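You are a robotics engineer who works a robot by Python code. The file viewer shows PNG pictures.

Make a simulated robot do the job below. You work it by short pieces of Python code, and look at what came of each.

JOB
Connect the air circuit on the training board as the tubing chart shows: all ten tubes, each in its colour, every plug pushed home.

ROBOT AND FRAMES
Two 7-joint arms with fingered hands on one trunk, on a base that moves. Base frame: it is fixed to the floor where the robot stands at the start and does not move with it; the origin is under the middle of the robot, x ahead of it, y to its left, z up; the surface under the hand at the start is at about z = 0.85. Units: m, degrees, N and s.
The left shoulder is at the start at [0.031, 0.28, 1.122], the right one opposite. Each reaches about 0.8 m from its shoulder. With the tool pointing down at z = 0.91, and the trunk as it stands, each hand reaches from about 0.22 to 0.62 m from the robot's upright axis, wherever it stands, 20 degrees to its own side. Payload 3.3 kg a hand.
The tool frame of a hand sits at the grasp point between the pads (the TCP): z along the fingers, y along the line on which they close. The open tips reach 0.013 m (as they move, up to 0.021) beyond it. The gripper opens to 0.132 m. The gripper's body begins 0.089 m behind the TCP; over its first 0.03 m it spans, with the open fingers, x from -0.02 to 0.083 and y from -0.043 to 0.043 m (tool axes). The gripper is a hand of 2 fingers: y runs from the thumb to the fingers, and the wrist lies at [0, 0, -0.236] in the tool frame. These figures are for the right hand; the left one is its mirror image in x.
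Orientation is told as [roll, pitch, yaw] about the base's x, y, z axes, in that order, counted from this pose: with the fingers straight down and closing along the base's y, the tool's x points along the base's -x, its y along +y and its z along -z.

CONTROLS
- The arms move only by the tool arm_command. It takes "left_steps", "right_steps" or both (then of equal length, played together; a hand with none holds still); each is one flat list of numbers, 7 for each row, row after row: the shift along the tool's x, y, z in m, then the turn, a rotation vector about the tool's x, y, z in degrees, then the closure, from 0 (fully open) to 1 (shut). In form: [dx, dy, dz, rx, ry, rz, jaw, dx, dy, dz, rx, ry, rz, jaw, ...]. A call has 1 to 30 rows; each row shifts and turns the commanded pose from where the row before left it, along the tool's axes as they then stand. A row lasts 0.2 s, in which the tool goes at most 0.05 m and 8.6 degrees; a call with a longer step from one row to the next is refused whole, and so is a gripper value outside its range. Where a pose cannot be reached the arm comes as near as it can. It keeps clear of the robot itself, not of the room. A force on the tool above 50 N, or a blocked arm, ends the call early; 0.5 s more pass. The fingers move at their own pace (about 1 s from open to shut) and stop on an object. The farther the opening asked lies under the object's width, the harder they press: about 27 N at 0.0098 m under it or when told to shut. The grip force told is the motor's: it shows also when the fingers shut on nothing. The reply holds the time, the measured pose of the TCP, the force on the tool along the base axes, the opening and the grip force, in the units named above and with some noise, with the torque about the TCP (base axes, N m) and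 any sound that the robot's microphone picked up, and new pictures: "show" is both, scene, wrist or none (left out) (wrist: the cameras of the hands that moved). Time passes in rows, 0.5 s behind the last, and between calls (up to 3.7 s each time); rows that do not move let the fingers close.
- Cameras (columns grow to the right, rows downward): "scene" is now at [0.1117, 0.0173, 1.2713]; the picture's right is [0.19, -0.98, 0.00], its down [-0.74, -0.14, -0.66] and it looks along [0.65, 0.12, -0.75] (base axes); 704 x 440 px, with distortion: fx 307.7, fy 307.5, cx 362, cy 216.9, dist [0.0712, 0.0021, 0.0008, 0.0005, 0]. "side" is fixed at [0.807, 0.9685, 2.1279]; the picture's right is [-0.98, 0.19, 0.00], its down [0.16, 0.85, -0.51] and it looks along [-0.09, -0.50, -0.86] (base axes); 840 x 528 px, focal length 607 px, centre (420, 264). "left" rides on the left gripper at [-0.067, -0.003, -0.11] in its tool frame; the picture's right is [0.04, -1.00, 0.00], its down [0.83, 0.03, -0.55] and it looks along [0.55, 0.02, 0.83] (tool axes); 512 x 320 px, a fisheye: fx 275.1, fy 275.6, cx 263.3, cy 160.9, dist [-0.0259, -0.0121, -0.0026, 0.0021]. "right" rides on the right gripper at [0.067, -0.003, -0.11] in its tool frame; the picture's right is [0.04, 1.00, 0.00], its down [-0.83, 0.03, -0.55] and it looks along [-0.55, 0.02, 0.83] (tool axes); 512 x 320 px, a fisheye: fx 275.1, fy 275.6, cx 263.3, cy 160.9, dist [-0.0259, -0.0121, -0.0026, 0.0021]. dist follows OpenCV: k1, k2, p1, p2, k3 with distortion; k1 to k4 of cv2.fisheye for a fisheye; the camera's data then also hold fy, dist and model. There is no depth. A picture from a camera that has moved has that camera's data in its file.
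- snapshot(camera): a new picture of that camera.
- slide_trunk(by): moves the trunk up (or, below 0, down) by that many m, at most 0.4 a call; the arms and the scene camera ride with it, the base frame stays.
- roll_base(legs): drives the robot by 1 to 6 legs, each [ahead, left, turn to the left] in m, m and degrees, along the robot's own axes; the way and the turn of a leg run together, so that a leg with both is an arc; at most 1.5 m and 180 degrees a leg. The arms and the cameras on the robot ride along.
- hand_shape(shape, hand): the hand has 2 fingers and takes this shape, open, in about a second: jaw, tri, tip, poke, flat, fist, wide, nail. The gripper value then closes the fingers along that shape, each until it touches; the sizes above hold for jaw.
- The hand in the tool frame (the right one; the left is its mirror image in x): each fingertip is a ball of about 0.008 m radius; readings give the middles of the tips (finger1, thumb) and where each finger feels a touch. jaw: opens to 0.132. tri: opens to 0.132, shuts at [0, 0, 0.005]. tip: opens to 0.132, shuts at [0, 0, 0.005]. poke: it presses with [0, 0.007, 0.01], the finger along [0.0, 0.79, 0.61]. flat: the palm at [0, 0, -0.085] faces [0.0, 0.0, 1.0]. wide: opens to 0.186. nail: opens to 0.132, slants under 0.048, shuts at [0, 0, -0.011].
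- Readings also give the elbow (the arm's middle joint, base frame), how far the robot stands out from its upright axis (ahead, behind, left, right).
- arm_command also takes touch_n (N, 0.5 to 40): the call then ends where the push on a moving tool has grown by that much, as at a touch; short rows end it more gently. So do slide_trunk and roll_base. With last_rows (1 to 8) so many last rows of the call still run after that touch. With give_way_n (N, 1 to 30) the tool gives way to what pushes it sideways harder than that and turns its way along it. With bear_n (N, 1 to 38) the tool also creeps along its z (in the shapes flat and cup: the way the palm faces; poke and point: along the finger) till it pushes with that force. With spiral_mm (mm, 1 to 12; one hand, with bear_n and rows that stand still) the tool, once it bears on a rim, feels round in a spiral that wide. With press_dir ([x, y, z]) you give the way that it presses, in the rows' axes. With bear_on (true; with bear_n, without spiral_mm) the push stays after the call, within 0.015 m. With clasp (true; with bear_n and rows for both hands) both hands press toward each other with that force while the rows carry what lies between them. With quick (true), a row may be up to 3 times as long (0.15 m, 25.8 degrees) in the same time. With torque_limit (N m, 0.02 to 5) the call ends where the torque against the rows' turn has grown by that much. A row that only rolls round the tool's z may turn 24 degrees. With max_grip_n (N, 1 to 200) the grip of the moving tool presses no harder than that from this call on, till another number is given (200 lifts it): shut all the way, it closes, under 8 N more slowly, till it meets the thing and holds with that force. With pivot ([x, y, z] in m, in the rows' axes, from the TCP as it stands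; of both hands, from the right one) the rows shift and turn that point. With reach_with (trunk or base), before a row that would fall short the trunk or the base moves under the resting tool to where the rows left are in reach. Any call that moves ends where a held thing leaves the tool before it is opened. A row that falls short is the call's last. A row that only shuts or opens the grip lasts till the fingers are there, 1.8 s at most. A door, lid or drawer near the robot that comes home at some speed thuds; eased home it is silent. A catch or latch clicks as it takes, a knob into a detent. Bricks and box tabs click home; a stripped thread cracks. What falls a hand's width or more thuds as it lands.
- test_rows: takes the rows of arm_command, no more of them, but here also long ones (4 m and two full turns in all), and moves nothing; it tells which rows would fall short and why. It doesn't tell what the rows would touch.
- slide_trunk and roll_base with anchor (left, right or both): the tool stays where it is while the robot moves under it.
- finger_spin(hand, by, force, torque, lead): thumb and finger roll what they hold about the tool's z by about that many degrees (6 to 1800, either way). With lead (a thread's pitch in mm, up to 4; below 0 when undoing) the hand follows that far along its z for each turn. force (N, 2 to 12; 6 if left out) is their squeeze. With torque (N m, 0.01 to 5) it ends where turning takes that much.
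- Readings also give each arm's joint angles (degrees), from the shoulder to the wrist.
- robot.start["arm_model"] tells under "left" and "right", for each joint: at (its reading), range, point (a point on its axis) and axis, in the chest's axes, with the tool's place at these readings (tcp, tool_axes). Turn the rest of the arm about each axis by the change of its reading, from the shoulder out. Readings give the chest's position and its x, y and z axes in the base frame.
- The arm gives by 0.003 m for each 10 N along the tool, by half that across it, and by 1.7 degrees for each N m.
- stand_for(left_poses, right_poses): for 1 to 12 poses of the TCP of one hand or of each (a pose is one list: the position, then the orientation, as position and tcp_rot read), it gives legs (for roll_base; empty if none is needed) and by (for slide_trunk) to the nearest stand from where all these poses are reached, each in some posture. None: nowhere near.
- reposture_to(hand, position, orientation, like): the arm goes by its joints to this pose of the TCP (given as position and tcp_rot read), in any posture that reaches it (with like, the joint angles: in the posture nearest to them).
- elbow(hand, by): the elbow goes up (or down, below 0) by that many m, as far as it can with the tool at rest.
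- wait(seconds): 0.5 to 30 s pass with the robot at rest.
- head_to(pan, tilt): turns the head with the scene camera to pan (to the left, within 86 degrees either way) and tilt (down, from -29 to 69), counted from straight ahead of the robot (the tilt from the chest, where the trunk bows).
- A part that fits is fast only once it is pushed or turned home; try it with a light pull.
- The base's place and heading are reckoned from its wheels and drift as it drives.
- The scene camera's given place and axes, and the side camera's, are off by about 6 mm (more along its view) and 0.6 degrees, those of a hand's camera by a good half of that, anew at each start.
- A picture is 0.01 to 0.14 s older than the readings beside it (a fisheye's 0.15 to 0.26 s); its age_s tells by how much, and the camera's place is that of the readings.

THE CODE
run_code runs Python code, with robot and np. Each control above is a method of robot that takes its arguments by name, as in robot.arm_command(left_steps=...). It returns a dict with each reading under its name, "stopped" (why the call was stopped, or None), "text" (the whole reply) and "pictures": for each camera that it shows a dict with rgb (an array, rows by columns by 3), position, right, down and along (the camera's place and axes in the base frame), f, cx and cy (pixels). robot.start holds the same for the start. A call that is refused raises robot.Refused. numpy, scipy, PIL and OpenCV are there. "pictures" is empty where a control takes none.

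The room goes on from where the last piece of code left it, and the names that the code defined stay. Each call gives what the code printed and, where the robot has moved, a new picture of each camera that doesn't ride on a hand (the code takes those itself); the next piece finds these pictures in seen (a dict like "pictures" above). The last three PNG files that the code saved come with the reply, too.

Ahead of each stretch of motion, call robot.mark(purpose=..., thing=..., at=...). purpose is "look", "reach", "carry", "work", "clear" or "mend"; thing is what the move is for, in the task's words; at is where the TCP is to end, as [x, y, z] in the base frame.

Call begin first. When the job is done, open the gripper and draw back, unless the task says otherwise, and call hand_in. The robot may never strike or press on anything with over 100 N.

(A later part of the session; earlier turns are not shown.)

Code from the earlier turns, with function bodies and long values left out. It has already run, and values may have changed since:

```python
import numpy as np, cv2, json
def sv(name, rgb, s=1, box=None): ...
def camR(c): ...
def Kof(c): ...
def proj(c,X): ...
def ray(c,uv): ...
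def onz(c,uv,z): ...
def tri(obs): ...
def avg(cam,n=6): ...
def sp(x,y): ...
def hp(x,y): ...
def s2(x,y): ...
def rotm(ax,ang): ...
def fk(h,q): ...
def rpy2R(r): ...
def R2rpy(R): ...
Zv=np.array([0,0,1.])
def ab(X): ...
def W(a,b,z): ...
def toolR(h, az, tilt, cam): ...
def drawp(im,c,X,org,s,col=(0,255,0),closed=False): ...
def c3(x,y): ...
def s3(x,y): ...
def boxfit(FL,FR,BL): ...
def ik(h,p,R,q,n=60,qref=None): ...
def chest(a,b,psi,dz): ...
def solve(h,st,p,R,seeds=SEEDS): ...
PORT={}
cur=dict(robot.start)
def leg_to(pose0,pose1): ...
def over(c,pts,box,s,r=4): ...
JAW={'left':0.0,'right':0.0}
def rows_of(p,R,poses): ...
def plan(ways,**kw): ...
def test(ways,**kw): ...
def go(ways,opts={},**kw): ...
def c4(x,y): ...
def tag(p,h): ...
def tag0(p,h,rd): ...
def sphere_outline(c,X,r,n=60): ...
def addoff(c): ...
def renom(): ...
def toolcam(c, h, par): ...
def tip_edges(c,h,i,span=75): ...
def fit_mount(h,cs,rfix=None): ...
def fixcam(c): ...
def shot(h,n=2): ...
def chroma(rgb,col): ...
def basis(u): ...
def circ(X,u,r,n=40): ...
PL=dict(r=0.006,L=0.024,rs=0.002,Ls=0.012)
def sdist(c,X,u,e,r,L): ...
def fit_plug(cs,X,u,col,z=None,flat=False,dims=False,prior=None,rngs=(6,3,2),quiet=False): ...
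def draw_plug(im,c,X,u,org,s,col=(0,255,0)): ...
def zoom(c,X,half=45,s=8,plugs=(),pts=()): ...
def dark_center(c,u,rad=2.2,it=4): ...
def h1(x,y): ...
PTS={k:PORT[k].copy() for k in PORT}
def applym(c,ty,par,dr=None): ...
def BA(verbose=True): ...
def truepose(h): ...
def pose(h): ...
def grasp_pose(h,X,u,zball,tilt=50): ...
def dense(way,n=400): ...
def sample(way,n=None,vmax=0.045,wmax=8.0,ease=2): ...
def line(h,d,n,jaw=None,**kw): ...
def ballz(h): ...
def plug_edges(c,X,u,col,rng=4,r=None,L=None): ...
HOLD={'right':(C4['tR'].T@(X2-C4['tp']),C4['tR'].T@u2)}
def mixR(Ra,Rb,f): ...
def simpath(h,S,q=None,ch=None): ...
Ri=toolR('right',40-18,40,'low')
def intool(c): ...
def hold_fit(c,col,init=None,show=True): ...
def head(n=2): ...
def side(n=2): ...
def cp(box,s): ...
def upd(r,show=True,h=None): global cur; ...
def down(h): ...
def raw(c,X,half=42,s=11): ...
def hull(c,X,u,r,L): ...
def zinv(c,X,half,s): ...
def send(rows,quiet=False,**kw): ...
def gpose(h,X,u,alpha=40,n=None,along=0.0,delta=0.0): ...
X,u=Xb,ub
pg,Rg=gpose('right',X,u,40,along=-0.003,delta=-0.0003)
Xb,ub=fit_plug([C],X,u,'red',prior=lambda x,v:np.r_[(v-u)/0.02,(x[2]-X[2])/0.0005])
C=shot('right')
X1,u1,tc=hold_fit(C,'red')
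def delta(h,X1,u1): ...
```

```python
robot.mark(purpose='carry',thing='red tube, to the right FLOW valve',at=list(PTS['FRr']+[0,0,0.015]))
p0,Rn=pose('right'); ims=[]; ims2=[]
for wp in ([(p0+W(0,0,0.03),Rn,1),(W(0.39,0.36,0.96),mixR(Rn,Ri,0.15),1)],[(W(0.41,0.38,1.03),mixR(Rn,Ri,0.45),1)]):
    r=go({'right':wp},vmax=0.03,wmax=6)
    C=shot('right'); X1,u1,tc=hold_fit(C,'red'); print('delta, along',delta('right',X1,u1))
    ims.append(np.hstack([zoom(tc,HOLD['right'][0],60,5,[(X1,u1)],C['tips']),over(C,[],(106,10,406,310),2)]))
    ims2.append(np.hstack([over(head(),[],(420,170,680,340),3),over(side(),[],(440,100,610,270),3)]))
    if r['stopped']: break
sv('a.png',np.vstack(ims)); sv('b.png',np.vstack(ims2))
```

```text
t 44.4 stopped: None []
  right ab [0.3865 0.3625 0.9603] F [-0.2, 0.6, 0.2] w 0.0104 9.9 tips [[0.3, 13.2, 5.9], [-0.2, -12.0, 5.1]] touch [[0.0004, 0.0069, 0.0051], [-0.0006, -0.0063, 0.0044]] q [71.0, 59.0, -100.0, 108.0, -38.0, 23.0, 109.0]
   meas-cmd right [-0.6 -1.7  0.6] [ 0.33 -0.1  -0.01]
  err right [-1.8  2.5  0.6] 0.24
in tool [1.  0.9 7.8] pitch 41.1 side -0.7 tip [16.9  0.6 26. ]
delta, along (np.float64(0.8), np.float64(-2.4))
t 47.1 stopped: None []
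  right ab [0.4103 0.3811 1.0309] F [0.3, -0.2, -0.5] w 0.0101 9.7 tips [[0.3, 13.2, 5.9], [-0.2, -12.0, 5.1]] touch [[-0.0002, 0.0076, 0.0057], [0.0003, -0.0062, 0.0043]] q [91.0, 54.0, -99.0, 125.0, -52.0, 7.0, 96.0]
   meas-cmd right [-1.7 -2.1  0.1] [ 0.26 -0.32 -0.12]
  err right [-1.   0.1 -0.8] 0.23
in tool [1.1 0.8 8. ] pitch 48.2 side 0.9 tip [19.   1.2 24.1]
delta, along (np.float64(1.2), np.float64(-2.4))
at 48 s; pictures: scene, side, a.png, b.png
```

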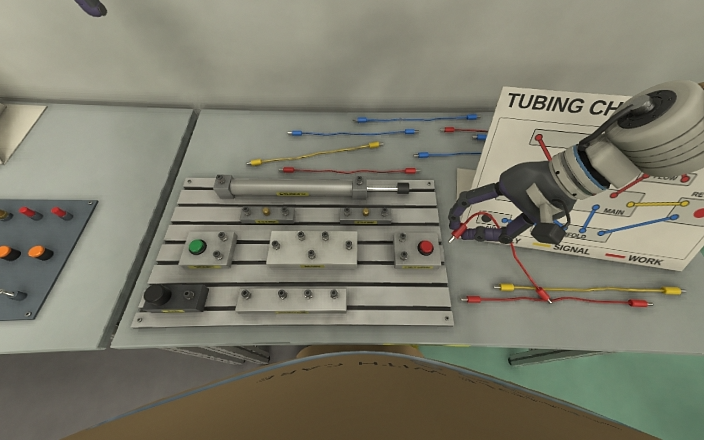

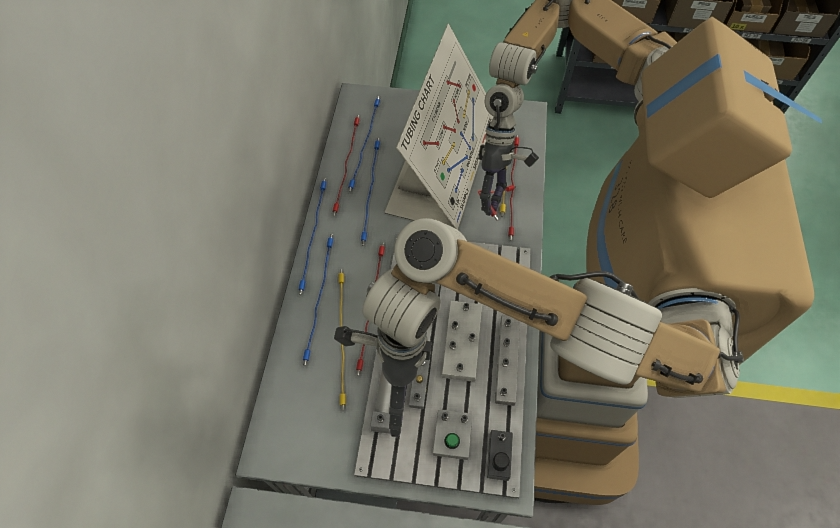

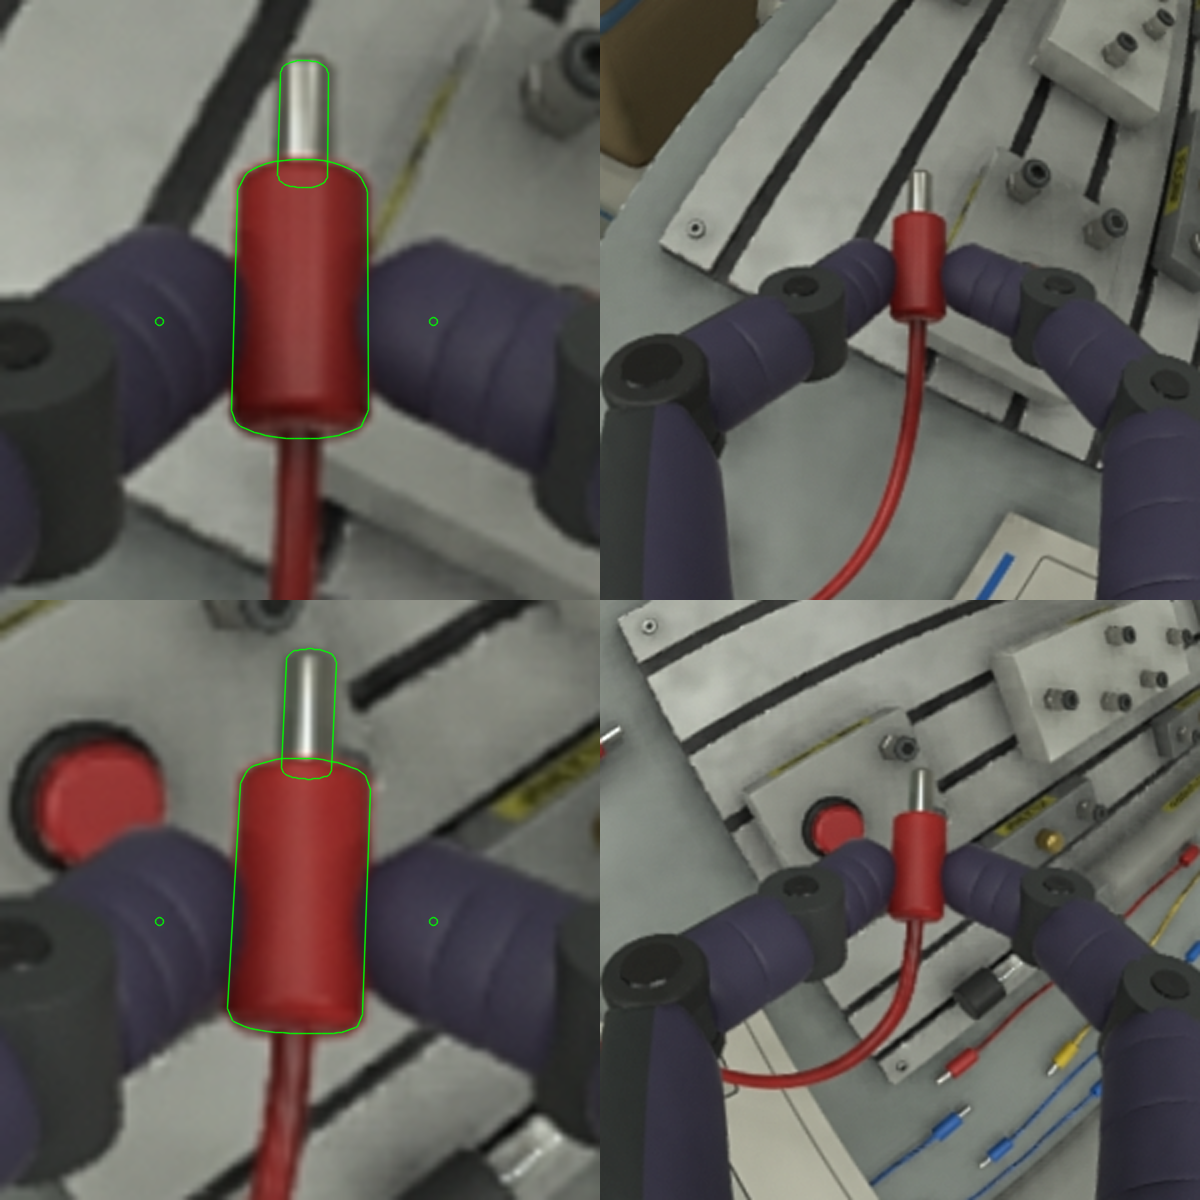

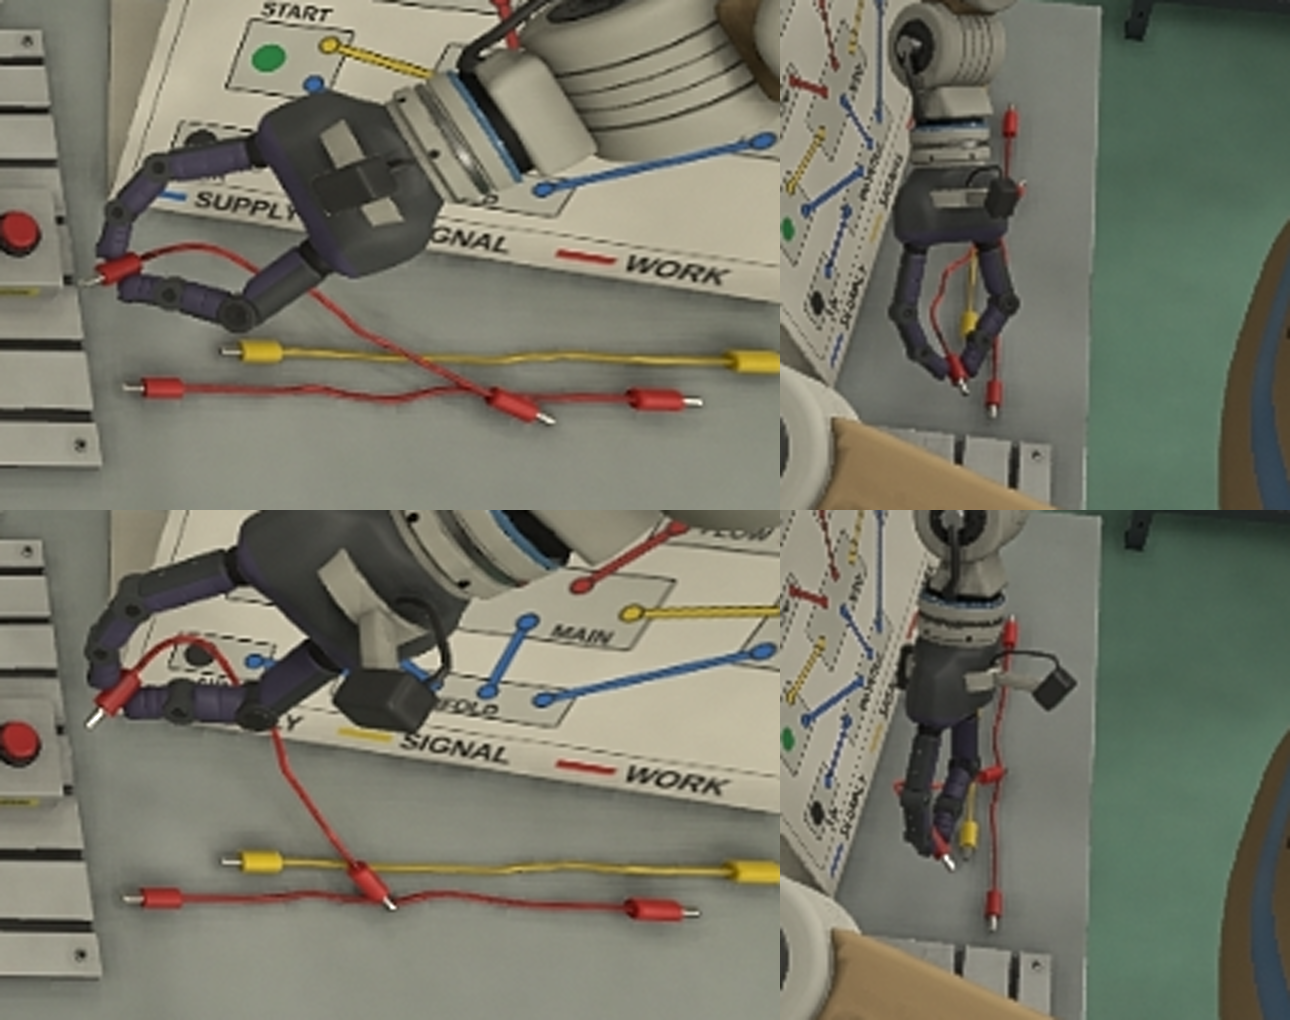

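```python
HOLD['right']=(X1,u1)
for i in range(2):
    r=upd(robot.wait(seconds=2.0),h='right'); print(cur['right_torque'],cur['left_contact_force'],cur['left_torque'])
    C=shot('right'); X1,u1,tc=hold_fit(C,'red'); print('delta, along',delta('right',X1,u1))
H=head(3); S=side(3)
sv('a.png',np.hstack([over(H,[],(430,170,590,330),6),over(S,[],(450,130,570,250),8)]))
sv('b.png',over(C,[],(0,0,512,320),3))
```

```text
t 49.6 stopped: None []
  right ab [0.4102 0.3806 1.0308] F [0.2, -0.9, -0.4] w 0.0101 9.7 tips [[0.3, 13.2, 5.9], [-0.2, -12.0, 5.1]] touch [[-0.0003, 0.0065, 0.0049], [-0.0007, -0.0057, 0.0034]] q [91.0, 54.0, -99.0, 125.0, -52.0, 7.0, 96.0]
[-0.03, 0.03, -0.02] [0.6, 0.6, -0.8] [0.02, 0.03, -0.04]
in tool [1.  0.8 8.1] pitch 48.3 side 0.8 tip [19.   1.2 24.2]
delta, along (np.float64(1.4), np.float64(-2.5))
t 51.6 stopped: None []
  right ab [0.4102 0.3806 1.0308] F [-0.1, -0.3, 0.2] w 0.0101 10.0 tips [[0.3, 13.2, 5.9], [-0.2, -12.0, 5.1]] touch [[0.0006, 0.0062, 0.0051], [0.0007, -0.0067, 0.0042]] q [91.0, 54.0, -99.0, 125.0, -52.0, 7.0, 96.0]
[0.0, 0.01, 0.03] [0.8, 0.6, 0.1] [0.0, 0.01, 0.0]
in tool [1.  0.9 8.2] pitch 47.3 side 0.7 tip [18.7  1.2 24.5]
delta, along (np.float64(1.3), np.float64(-2.5))
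at 52 s; pictures: scene, side, a.png, b.png
```

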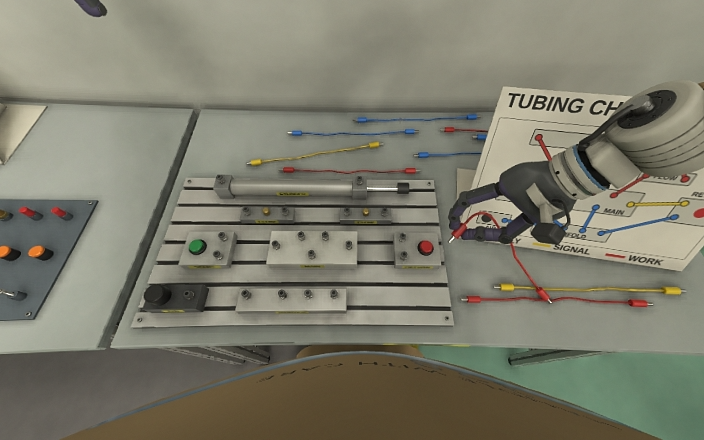

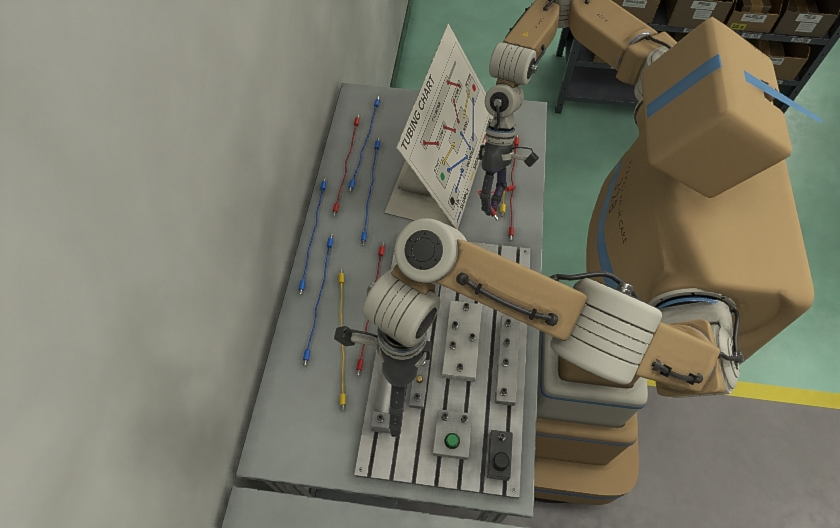

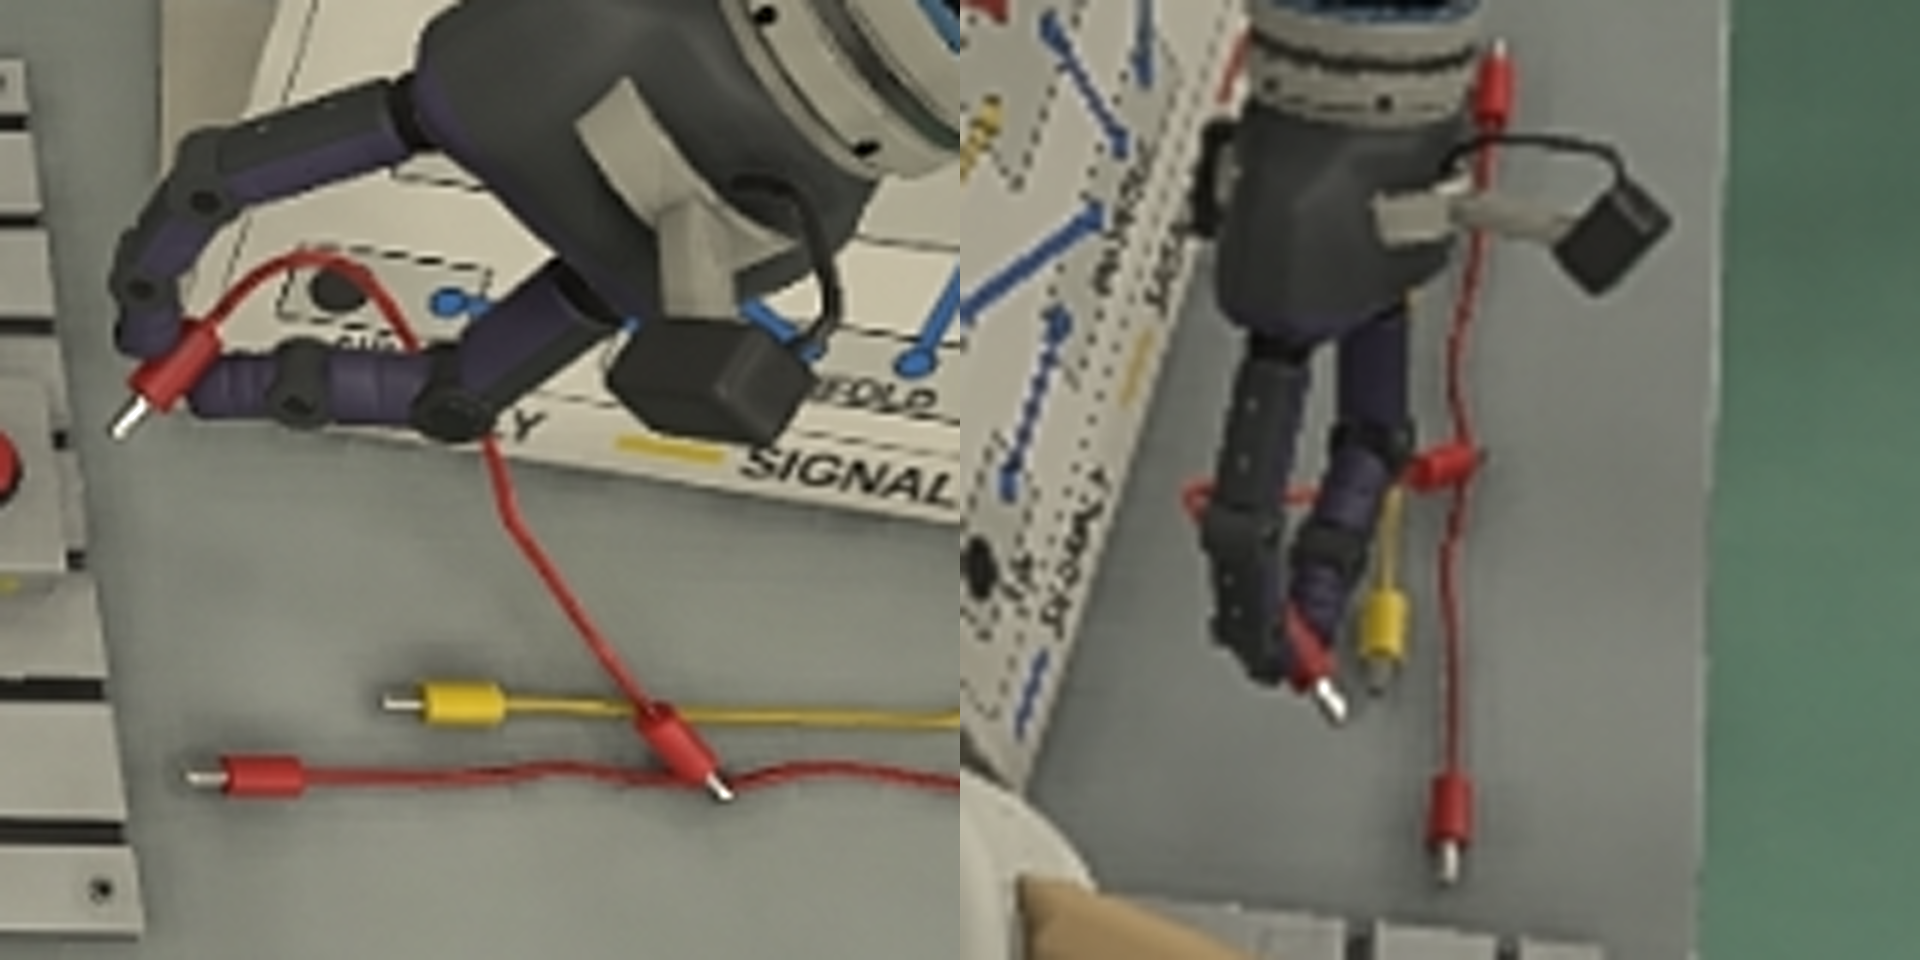

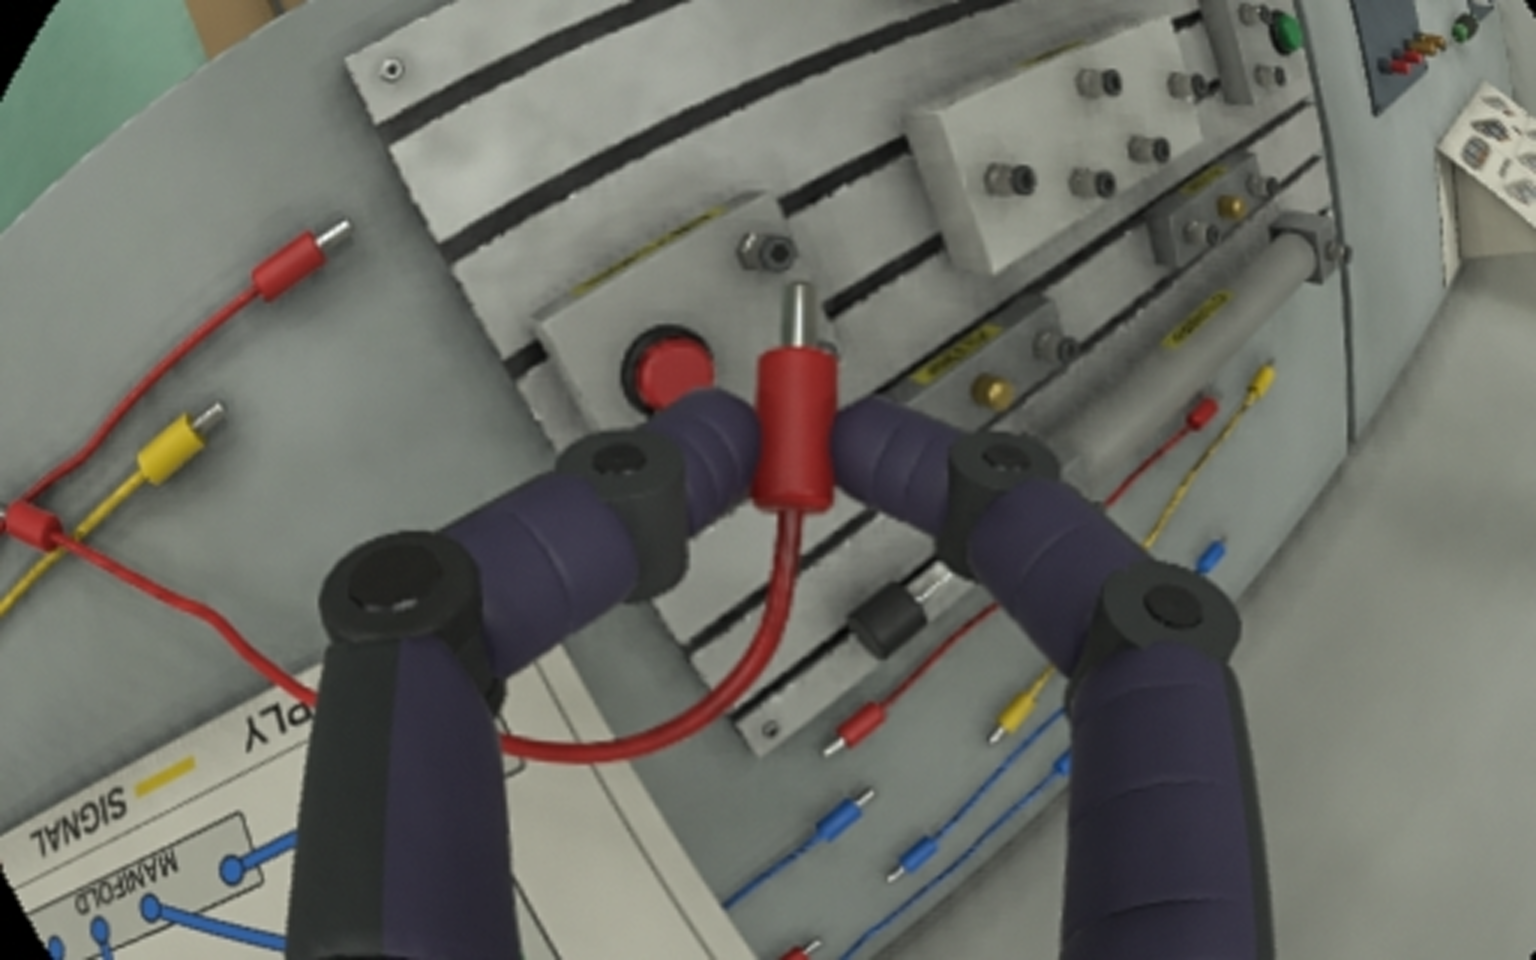

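```python
HOLD['right']=(X1,u1)
def insR(h,az,u1=None):
    # tool orientation with the held plug pointing straight down, fingers toward table azimuth az
    u1=HOLD[h][1] if u1 is None else u1; z=np.array([0,0,1.]); f=z-(z@u1)*u1; f/=np.linalg.norm(f)
    F=W(np.cos(np.radians(az)),np.sin(np.radians(az)),0)
    return np.c_[-Zv,F,np.cross(-Zv,F)]@np.c_[u1,f,np.cross(u1,f)].T
LT=PL['L']/2+PL['Ls']
def tipof(h): return HOLD[h][0]+HOLD[h][1]*LT
def at_tip(h,T,R): return T-R@tipof(h)
for az in (0,15,30):
    R=insR('right',az); print(az)
    way=[(W(0.47,0.42,1.10),mixR(pose('right')[1],R,0.7),1),(W(0.545,0.48,1.10),R,1),(at_tip('right',PTS['CR']+[0,0,0.02],R),R,1)]
    test({'right':way+[(at_tip('right',PTS['CR']-[0,0,0.015],R),R,1)]})
    rows,S_=plan({'right':way}); o=simpath('right',S_['right']); print('   mine',o[-1][0].round(),max(x[1] for x in o).round(4))
```

```text
0
15 rows: every row is in reach
right fingertips at the last pose, as now bent (base frame): [[0.729, 0.346, 0.928], [0.721, 0.322, 0.929]]
   mine [  84.  -17. -116.   73.  -68.  -46.   92.] 0.0
15
16 rows: every row is in reach
right fingertips at the last pose, as now bent (base frame): [[0.726, 0.346, 0.928], [0.724, 0.321, 0.929]]
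   mine [  83.   -3. -114.   88.  -49.  -51.   66.] 0.0
30
16 rows: every row is in reach
right fingertips at the last pose, as now bent (base frame): [[0.723, 0.346, 0.928], [0.728, 0.321, 0.929]]
   mine [  76.   12. -105.   93.  -30.  -47.   26.] 0.0
at 52 s; pictures: scene, side
```

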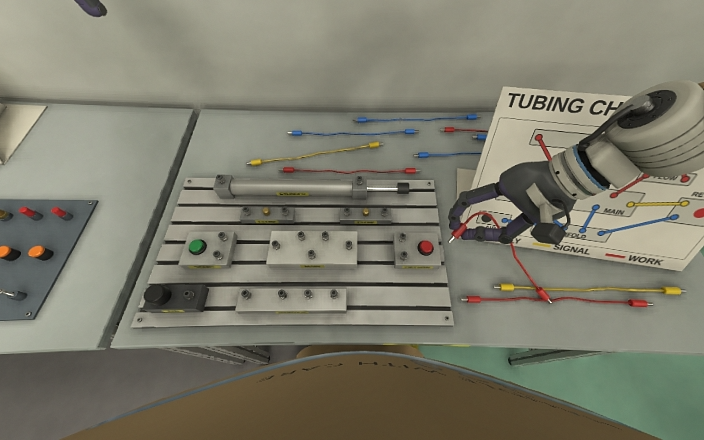

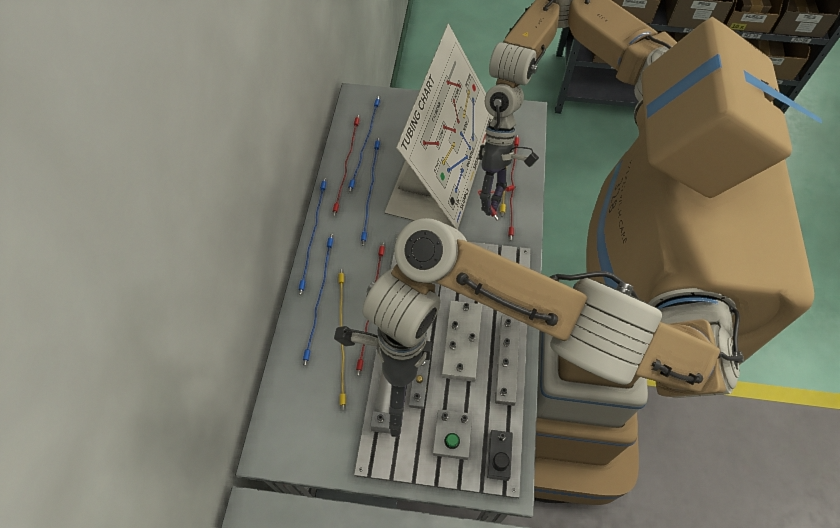

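```python
robot.mark(purpose='carry',thing='red tube, to the right port of the CYLINDER',at=list(PTS['CR']+[0,0,0.015]))
R=insR('right',15)
r=go({'right':[(W(0.47,0.42,1.10),mixR(pose('right')[1],R,0.7),1),(W(0.545,0.48,1.10),R,1)]},vmax=0.03,wmax=6,opts=dict(max_grip_n=16))
C=shot('right'); X1,u1,tc=hold_fit(C,'red'); print('delta, along',delta('right',X1,u1))
H=head(3); S=side(3)
sv('a.png',np.hstack([over(H,[],(320,100,560,340),4),over(S,[],(380,130,572,322),5)]))
sv('b.png',np.hstack([zoom(tc,HOLD['right'][0],60,5,[(X1,u1)],C['tips']),over(C,[],(0,10,512,310),2)]))
```

```text
t 55.5 stopped: None []
  right ab [0.5461 0.4805 1.1006] F [0.8, 0.7, 0.4] w 0.0103 16.5 tips [[0.5, 12.4, 3.8], [0.2, -10.8, 3.5]] touch [[0.0004, 0.0071, 0.0038], [-0.0007, -0.006, 0.0041]] q [111.0, 4.0, -111.0, 120.0, -72.0, -37.0, 101.0]
   meas-cmd right [ 0.5 -3.3  0.6] [-0.02  0.23 -0.37]
  err right [ 2.2 -0.6 -0.2] 0.65
in tool [0.8 1.  8.2] pitch 50.8 side 0.5 tip [19.5  1.2 23.4]
delta, along (np.float64(3.2), np.float64(-3.2))
at 56 s; pictures: scene, side, a.png, b.png
```

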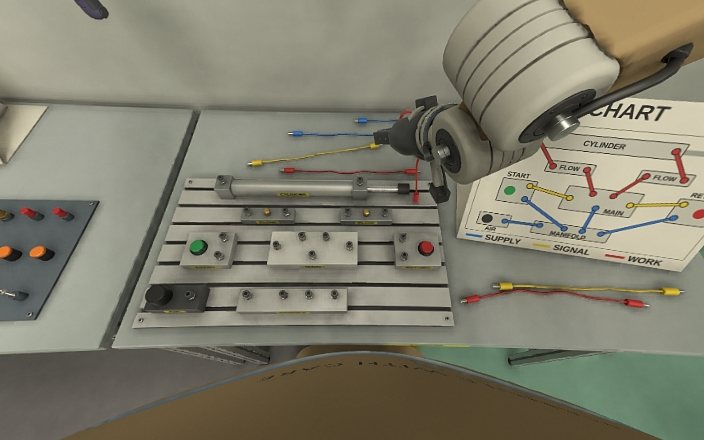

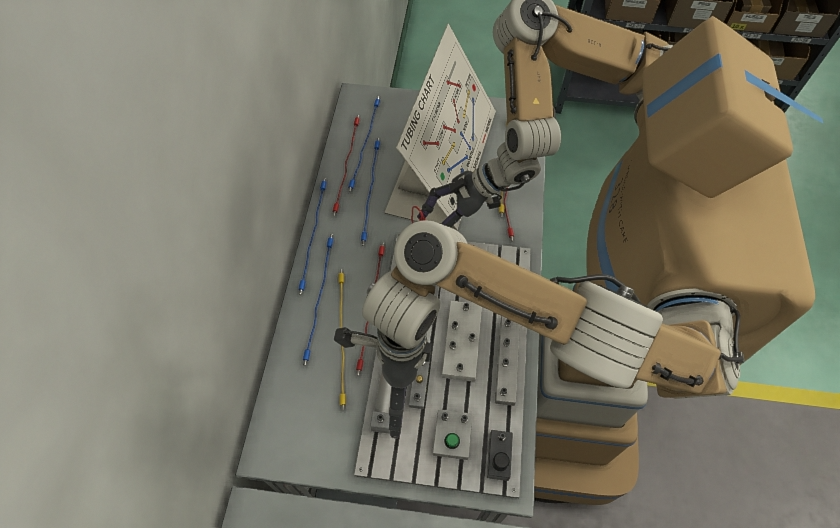

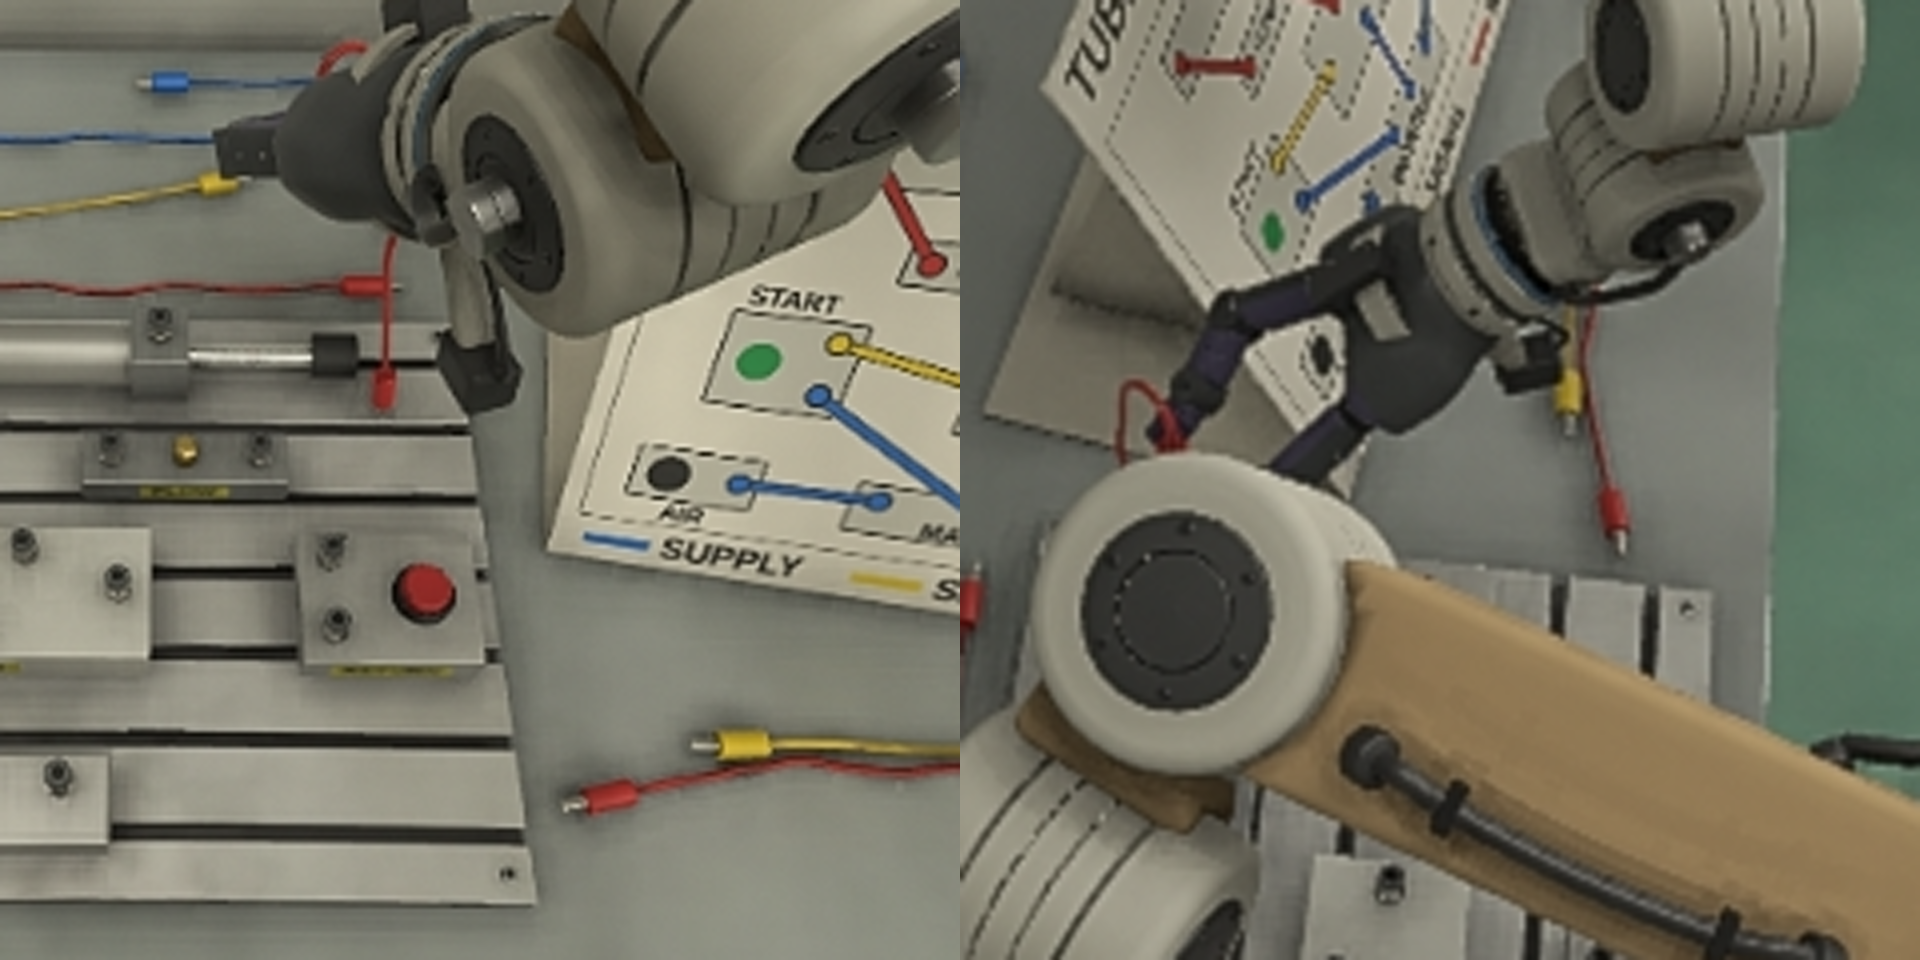

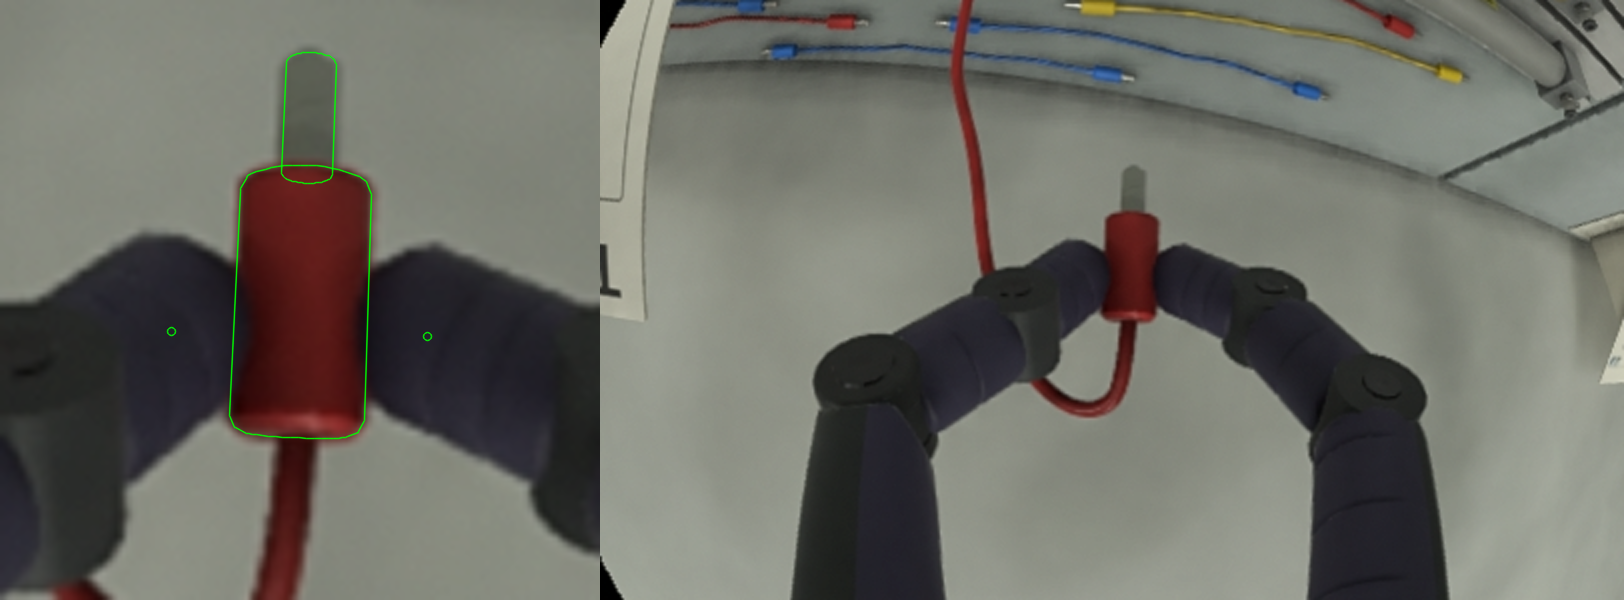

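```python
HOLD['right']=(X1,u1)
def caps_hand(h,p,R,w=0.014):
    s=1 if h=='right' else -1
    L=[((0,w,.005),(0,w+.022,-.006),.011),((0,w+.022,-.006),(0,min(w+.04,.07),-.036),.013),((0,min(w+.04,.07),-.036),(0,.037,-.089),.013),
       ((0,-w,.005),(0,-w-.018,-.012),.011),((0,-w-.018,-.012),(0,-min(w+.037,.07),-.04),.013),((0,-min(w+.037,.07),-.04),(0,-.037,-.089),.013),
       ((0,.022,-.108),(0,.012,-.15),.025),((0,-.022,-.108),(0,-.012,-.15),.025),((0,0,-.175),(0,0,-.236),.045),((.03*s,0,-.125),(.072*s,0,-.115),.019)]
    return [(p+R@np.array(a_),p+R@np.array(b_),r_) for a_,b_,r_ in L]
def caps_arm(h,q,ch):
    c,Rc=ch; _,_,pts,_=fk(h,q); P_=c+pts@Rc.T
    return [(P_[5],P_[4],.052),(P_[4],P_[3],.05),(P_[3],P_[1],.055)]
def cap_pts(C):
    o=[]
    for a_,b_,r_ in C:
        n=max(2,int(np.linalg.norm(b_-a_)/0.012)+1); o.append(np.c_[np.linspace(a_,b_,n),np.full(n,r_)])
    return np.vstack(o)
def gap(A_,B_): return (np.linalg.norm(A_[:,None,:3]-B_[None,:,:3],axis=2)-A_[:,None,3]-B_[None,:,3]).min()
SHIFT=np.zeros(3)
CHB=np.array([W(0.478,0.328,0.85),W(0.407,-0.085,0.85)]); CHT=CHB+ (W(0.627,0.306,1.112)-CHB[0])
def env_gap(Pn,board=True):
    X=Pn[:,:3]-SHIFT; r_=Pn[:,3]; T=ab(X); out={}
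    e1=CHB[1]-CHB[0]; e2=CHT[0]-CHB[0]; d=X-CHB[0]; s=np.clip(d@e1/(e1@e1),0,1); t=np.clip(d@e2/(e2@e2),0,1)
    out['chart']=(np.linalg.norm(d-np.outer(s,e1)-np.outer(t,e2),axis=1)-r_).min()
    def box(lo,hi): return (np.linalg.norm(np.maximum(np.maximum(np.array(lo)-T,T-np.array(hi)),0),axis=1)-r_).min()
    out['table']=box((0.268,-0.145,0.8),(0.87,2.2,0.85)); out['wall']=(0.885-T[:,0]-r_).min()
    if board: out['parts']=min(box(lo,hi) for lo,hi in PARTS)
    return out
PARTS=[((0.297,0.365,0.85),(0.627,0.947,0.862)),((0.405,0.375,0.85),(0.475,0.472,0.884)),((0.425,0.395,0.85),(0.457,0.427,0.897)),((0.405,0.545,0.85),(0.475,0.722,0.888)),((0.405,0.795,0.85),(0.475,0.892,0.884)),((0.423,0.843,0.85),(0.455,0.875,0.897)),
 ((0.508,0.475,0.85),(0.536,0.582,0.88)),((0.508,0.687,0.85),(0.536,0.794,0.88)),((0.515,0.521,0.85),(0.529,0.535,0.895)),((0.515,0.733,0.85),(0.529,0.747,0.895)),((0.57,0.527,0.85),(0.606,0.857,0.90)),((0.58,0.43,0.875),(0.595,0.53,0.89)),((0.576,0.41,0.87),(0.60,0.436,0.894)),
 ((0.315,0.562,0.85),(0.36,0.765,0.884)),((0.315,0.815,0.85),(0.36,0.925,0.893)),((0.32,0.875,0.85),(0.358,0.913,0.92))]
PARTS+=[(ab(PTS[k])-[0.007,0.007,0.02],ab(PTS[k])+[0.007,0.007,0]) for k in PORT]
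def chnow(): return np.array(cur['chest position']),np.array(cur['chest axes']).T
def check(ways,**kw):
    rows,S=plan(ways,**kw); n=len(next(iter(S.values()))); ch=chnow(); PP={}
    for h in('left','right'):
        if h in S:
            o=simpath(h,S[h]); PP[h]=[cap_pts(caps_hand(h,p,R,max(0.012,0.008+0.066*(1-j)))+caps_arm(h,x[0],ch)) for (p,R,j),x in zip(S[h],o)]
            g=[env_gap(P_) for P_ in PP[h]]
            print(h,'q',o[-1][0].round(),'ikerr',round(max(x[1] for x in o),4),{k:(round(min(x[k] for x in g),3),int(np.argmin([x[k] for x in g]))) for k in g[0]})
        else:
            PP[h]=[cap_pts(caps_hand(h,*pose(h),max(0.012,0.008+0.066*(1-JAW[h])))+caps_arm(h,np.array(cur[h+'_joint angles']),ch))]*n
    g=[gap(a_,b_) for a_,b_ in zip(PP['left'],PP['right'])]; print('arm-arm',round(min(g),3),'at',int(np.argmin(g)),'of',n,'end',round(g[-1],3))
    if n>30: rows,S=plan(ways,n=30)
    r=robot.test_rows(**{h+'_steps':rows[h].ravel().tolist() for h in rows}); print('  ',[l for l in r['text'].split('\n') if 'fingertips at' not in l])
RA=insR('right',55); pA=W(0.46,0.54,1.24)
RB=toolR('left',-60-18,40,'low'); Xe=W(0.50,0.53,1.02); pB=Xe-0.085*W(np.cos(np.radians(-60)),np.sin(np.radians(-60)),0)+[0,0,0.015]
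check({'right':[(pA,RA,1)],'left':[(pB,RB,0.75)]})
```

```text
left q [ 83.  39. -95. 128. -47. -26.  15.] ikerr 0.0 {'chart': (np.float64(0.286), 17), 'table': (np.float64(0.17), 17), 'wall': (np.float64(0.27), 0), 'parts': (np.float64(0.114), 17)}
right q [118.  26. -89. 132. -54. -15.  55.] ikerr 0.0 {'chart': (np.float64(0.137), 0), 'table': (np.float64(0.238), 0), 'wall': (np.float64(0.322), 0), 'parts': (np.float64(0.181), 0)}
arm-arm 0.108 at 17 of 18 end 0.108
   ['every row is in reach']
at 56 s; pictures: scene, side
```

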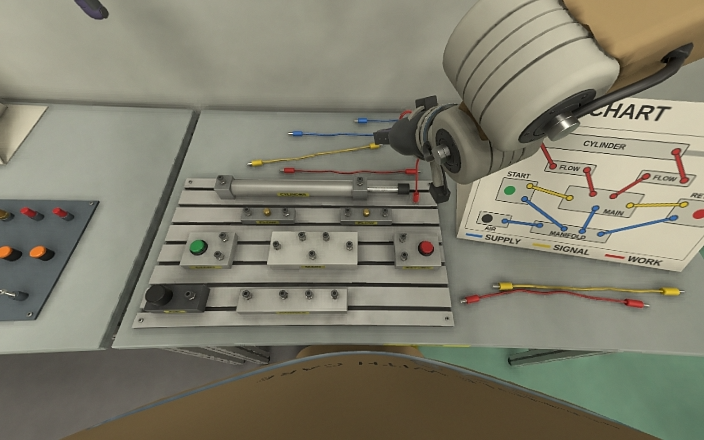

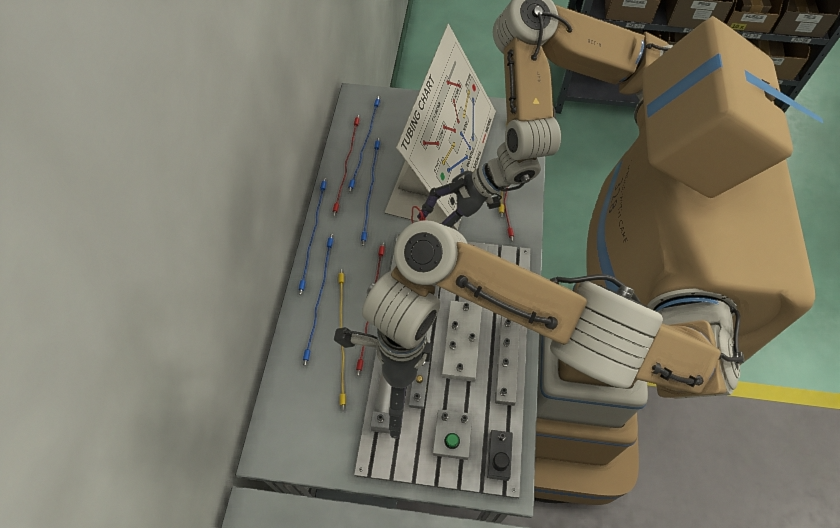

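```python
robot.mark(purpose='reach',thing='hanging plug of the red tube',at=list(Xe))
r=go({'right':[(pA,RA,1)],'left':[(pB,RB,0.75)]})
r=upd(robot.wait(seconds=1.0),False)
CA=shot('right'); X1,u1,tc=hold_fit(CA,'red'); CB=shot('left')
H=head(2); S=side(2)
sv('a.png',np.hstack([over(H,[Xe],(220,20,540,340),3),over(S,[Xe],(380,170,572,362),5)]))
sv('b.png',np.vstack([over(CB,[Xe],(0,0,512,320),2.5),over(CA,[Xe],(0,0,512,320),2.5)]))
```

```text
t 60.4 stopped: None []
  left ab [0.4569 0.6017 1.0367] F [-1.2, -0.2, -0.7] w 0.032 0.1 tips [[-0.4, 23.4, 4.9], [-0.1, -24.9, 5.2]] touch None q [91.0, 38.0, -105.0, 129.0, -40.0, -26.0, 18.0]
  right ab [0.4573 0.5397 1.2422] F [0.0, -0.1, 0.8] w 0.0103 15.8 tips [[0.5, 12.4, 3.8], [0.2, -10.8, 3.5]] touch [[-0.0001, 0.0072, 0.0045], [0.0005, -0.0062, 0.0038]] q [121.0, 27.0, -91.0, 133.0, -51.0, -15.0, 57.0]
   meas-cmd right [-1.5 -2.1  2.8] [ 0.27 -0.29 -0.11]
   meas-cmd left [-2.3 -0.7  0.3] [ 0.07 -0.02 -0.01]
  err right [-2.9  0.4  1.8] 0.65
  err left [-2.3 -0.8  0.2] 0.08
in tool [1.3 0.9 7.2] pitch 49.6 side 0.4 tip [19.7  1.1 22.8]
at 63 s; pictures: scene, side, a.png, b.png
```

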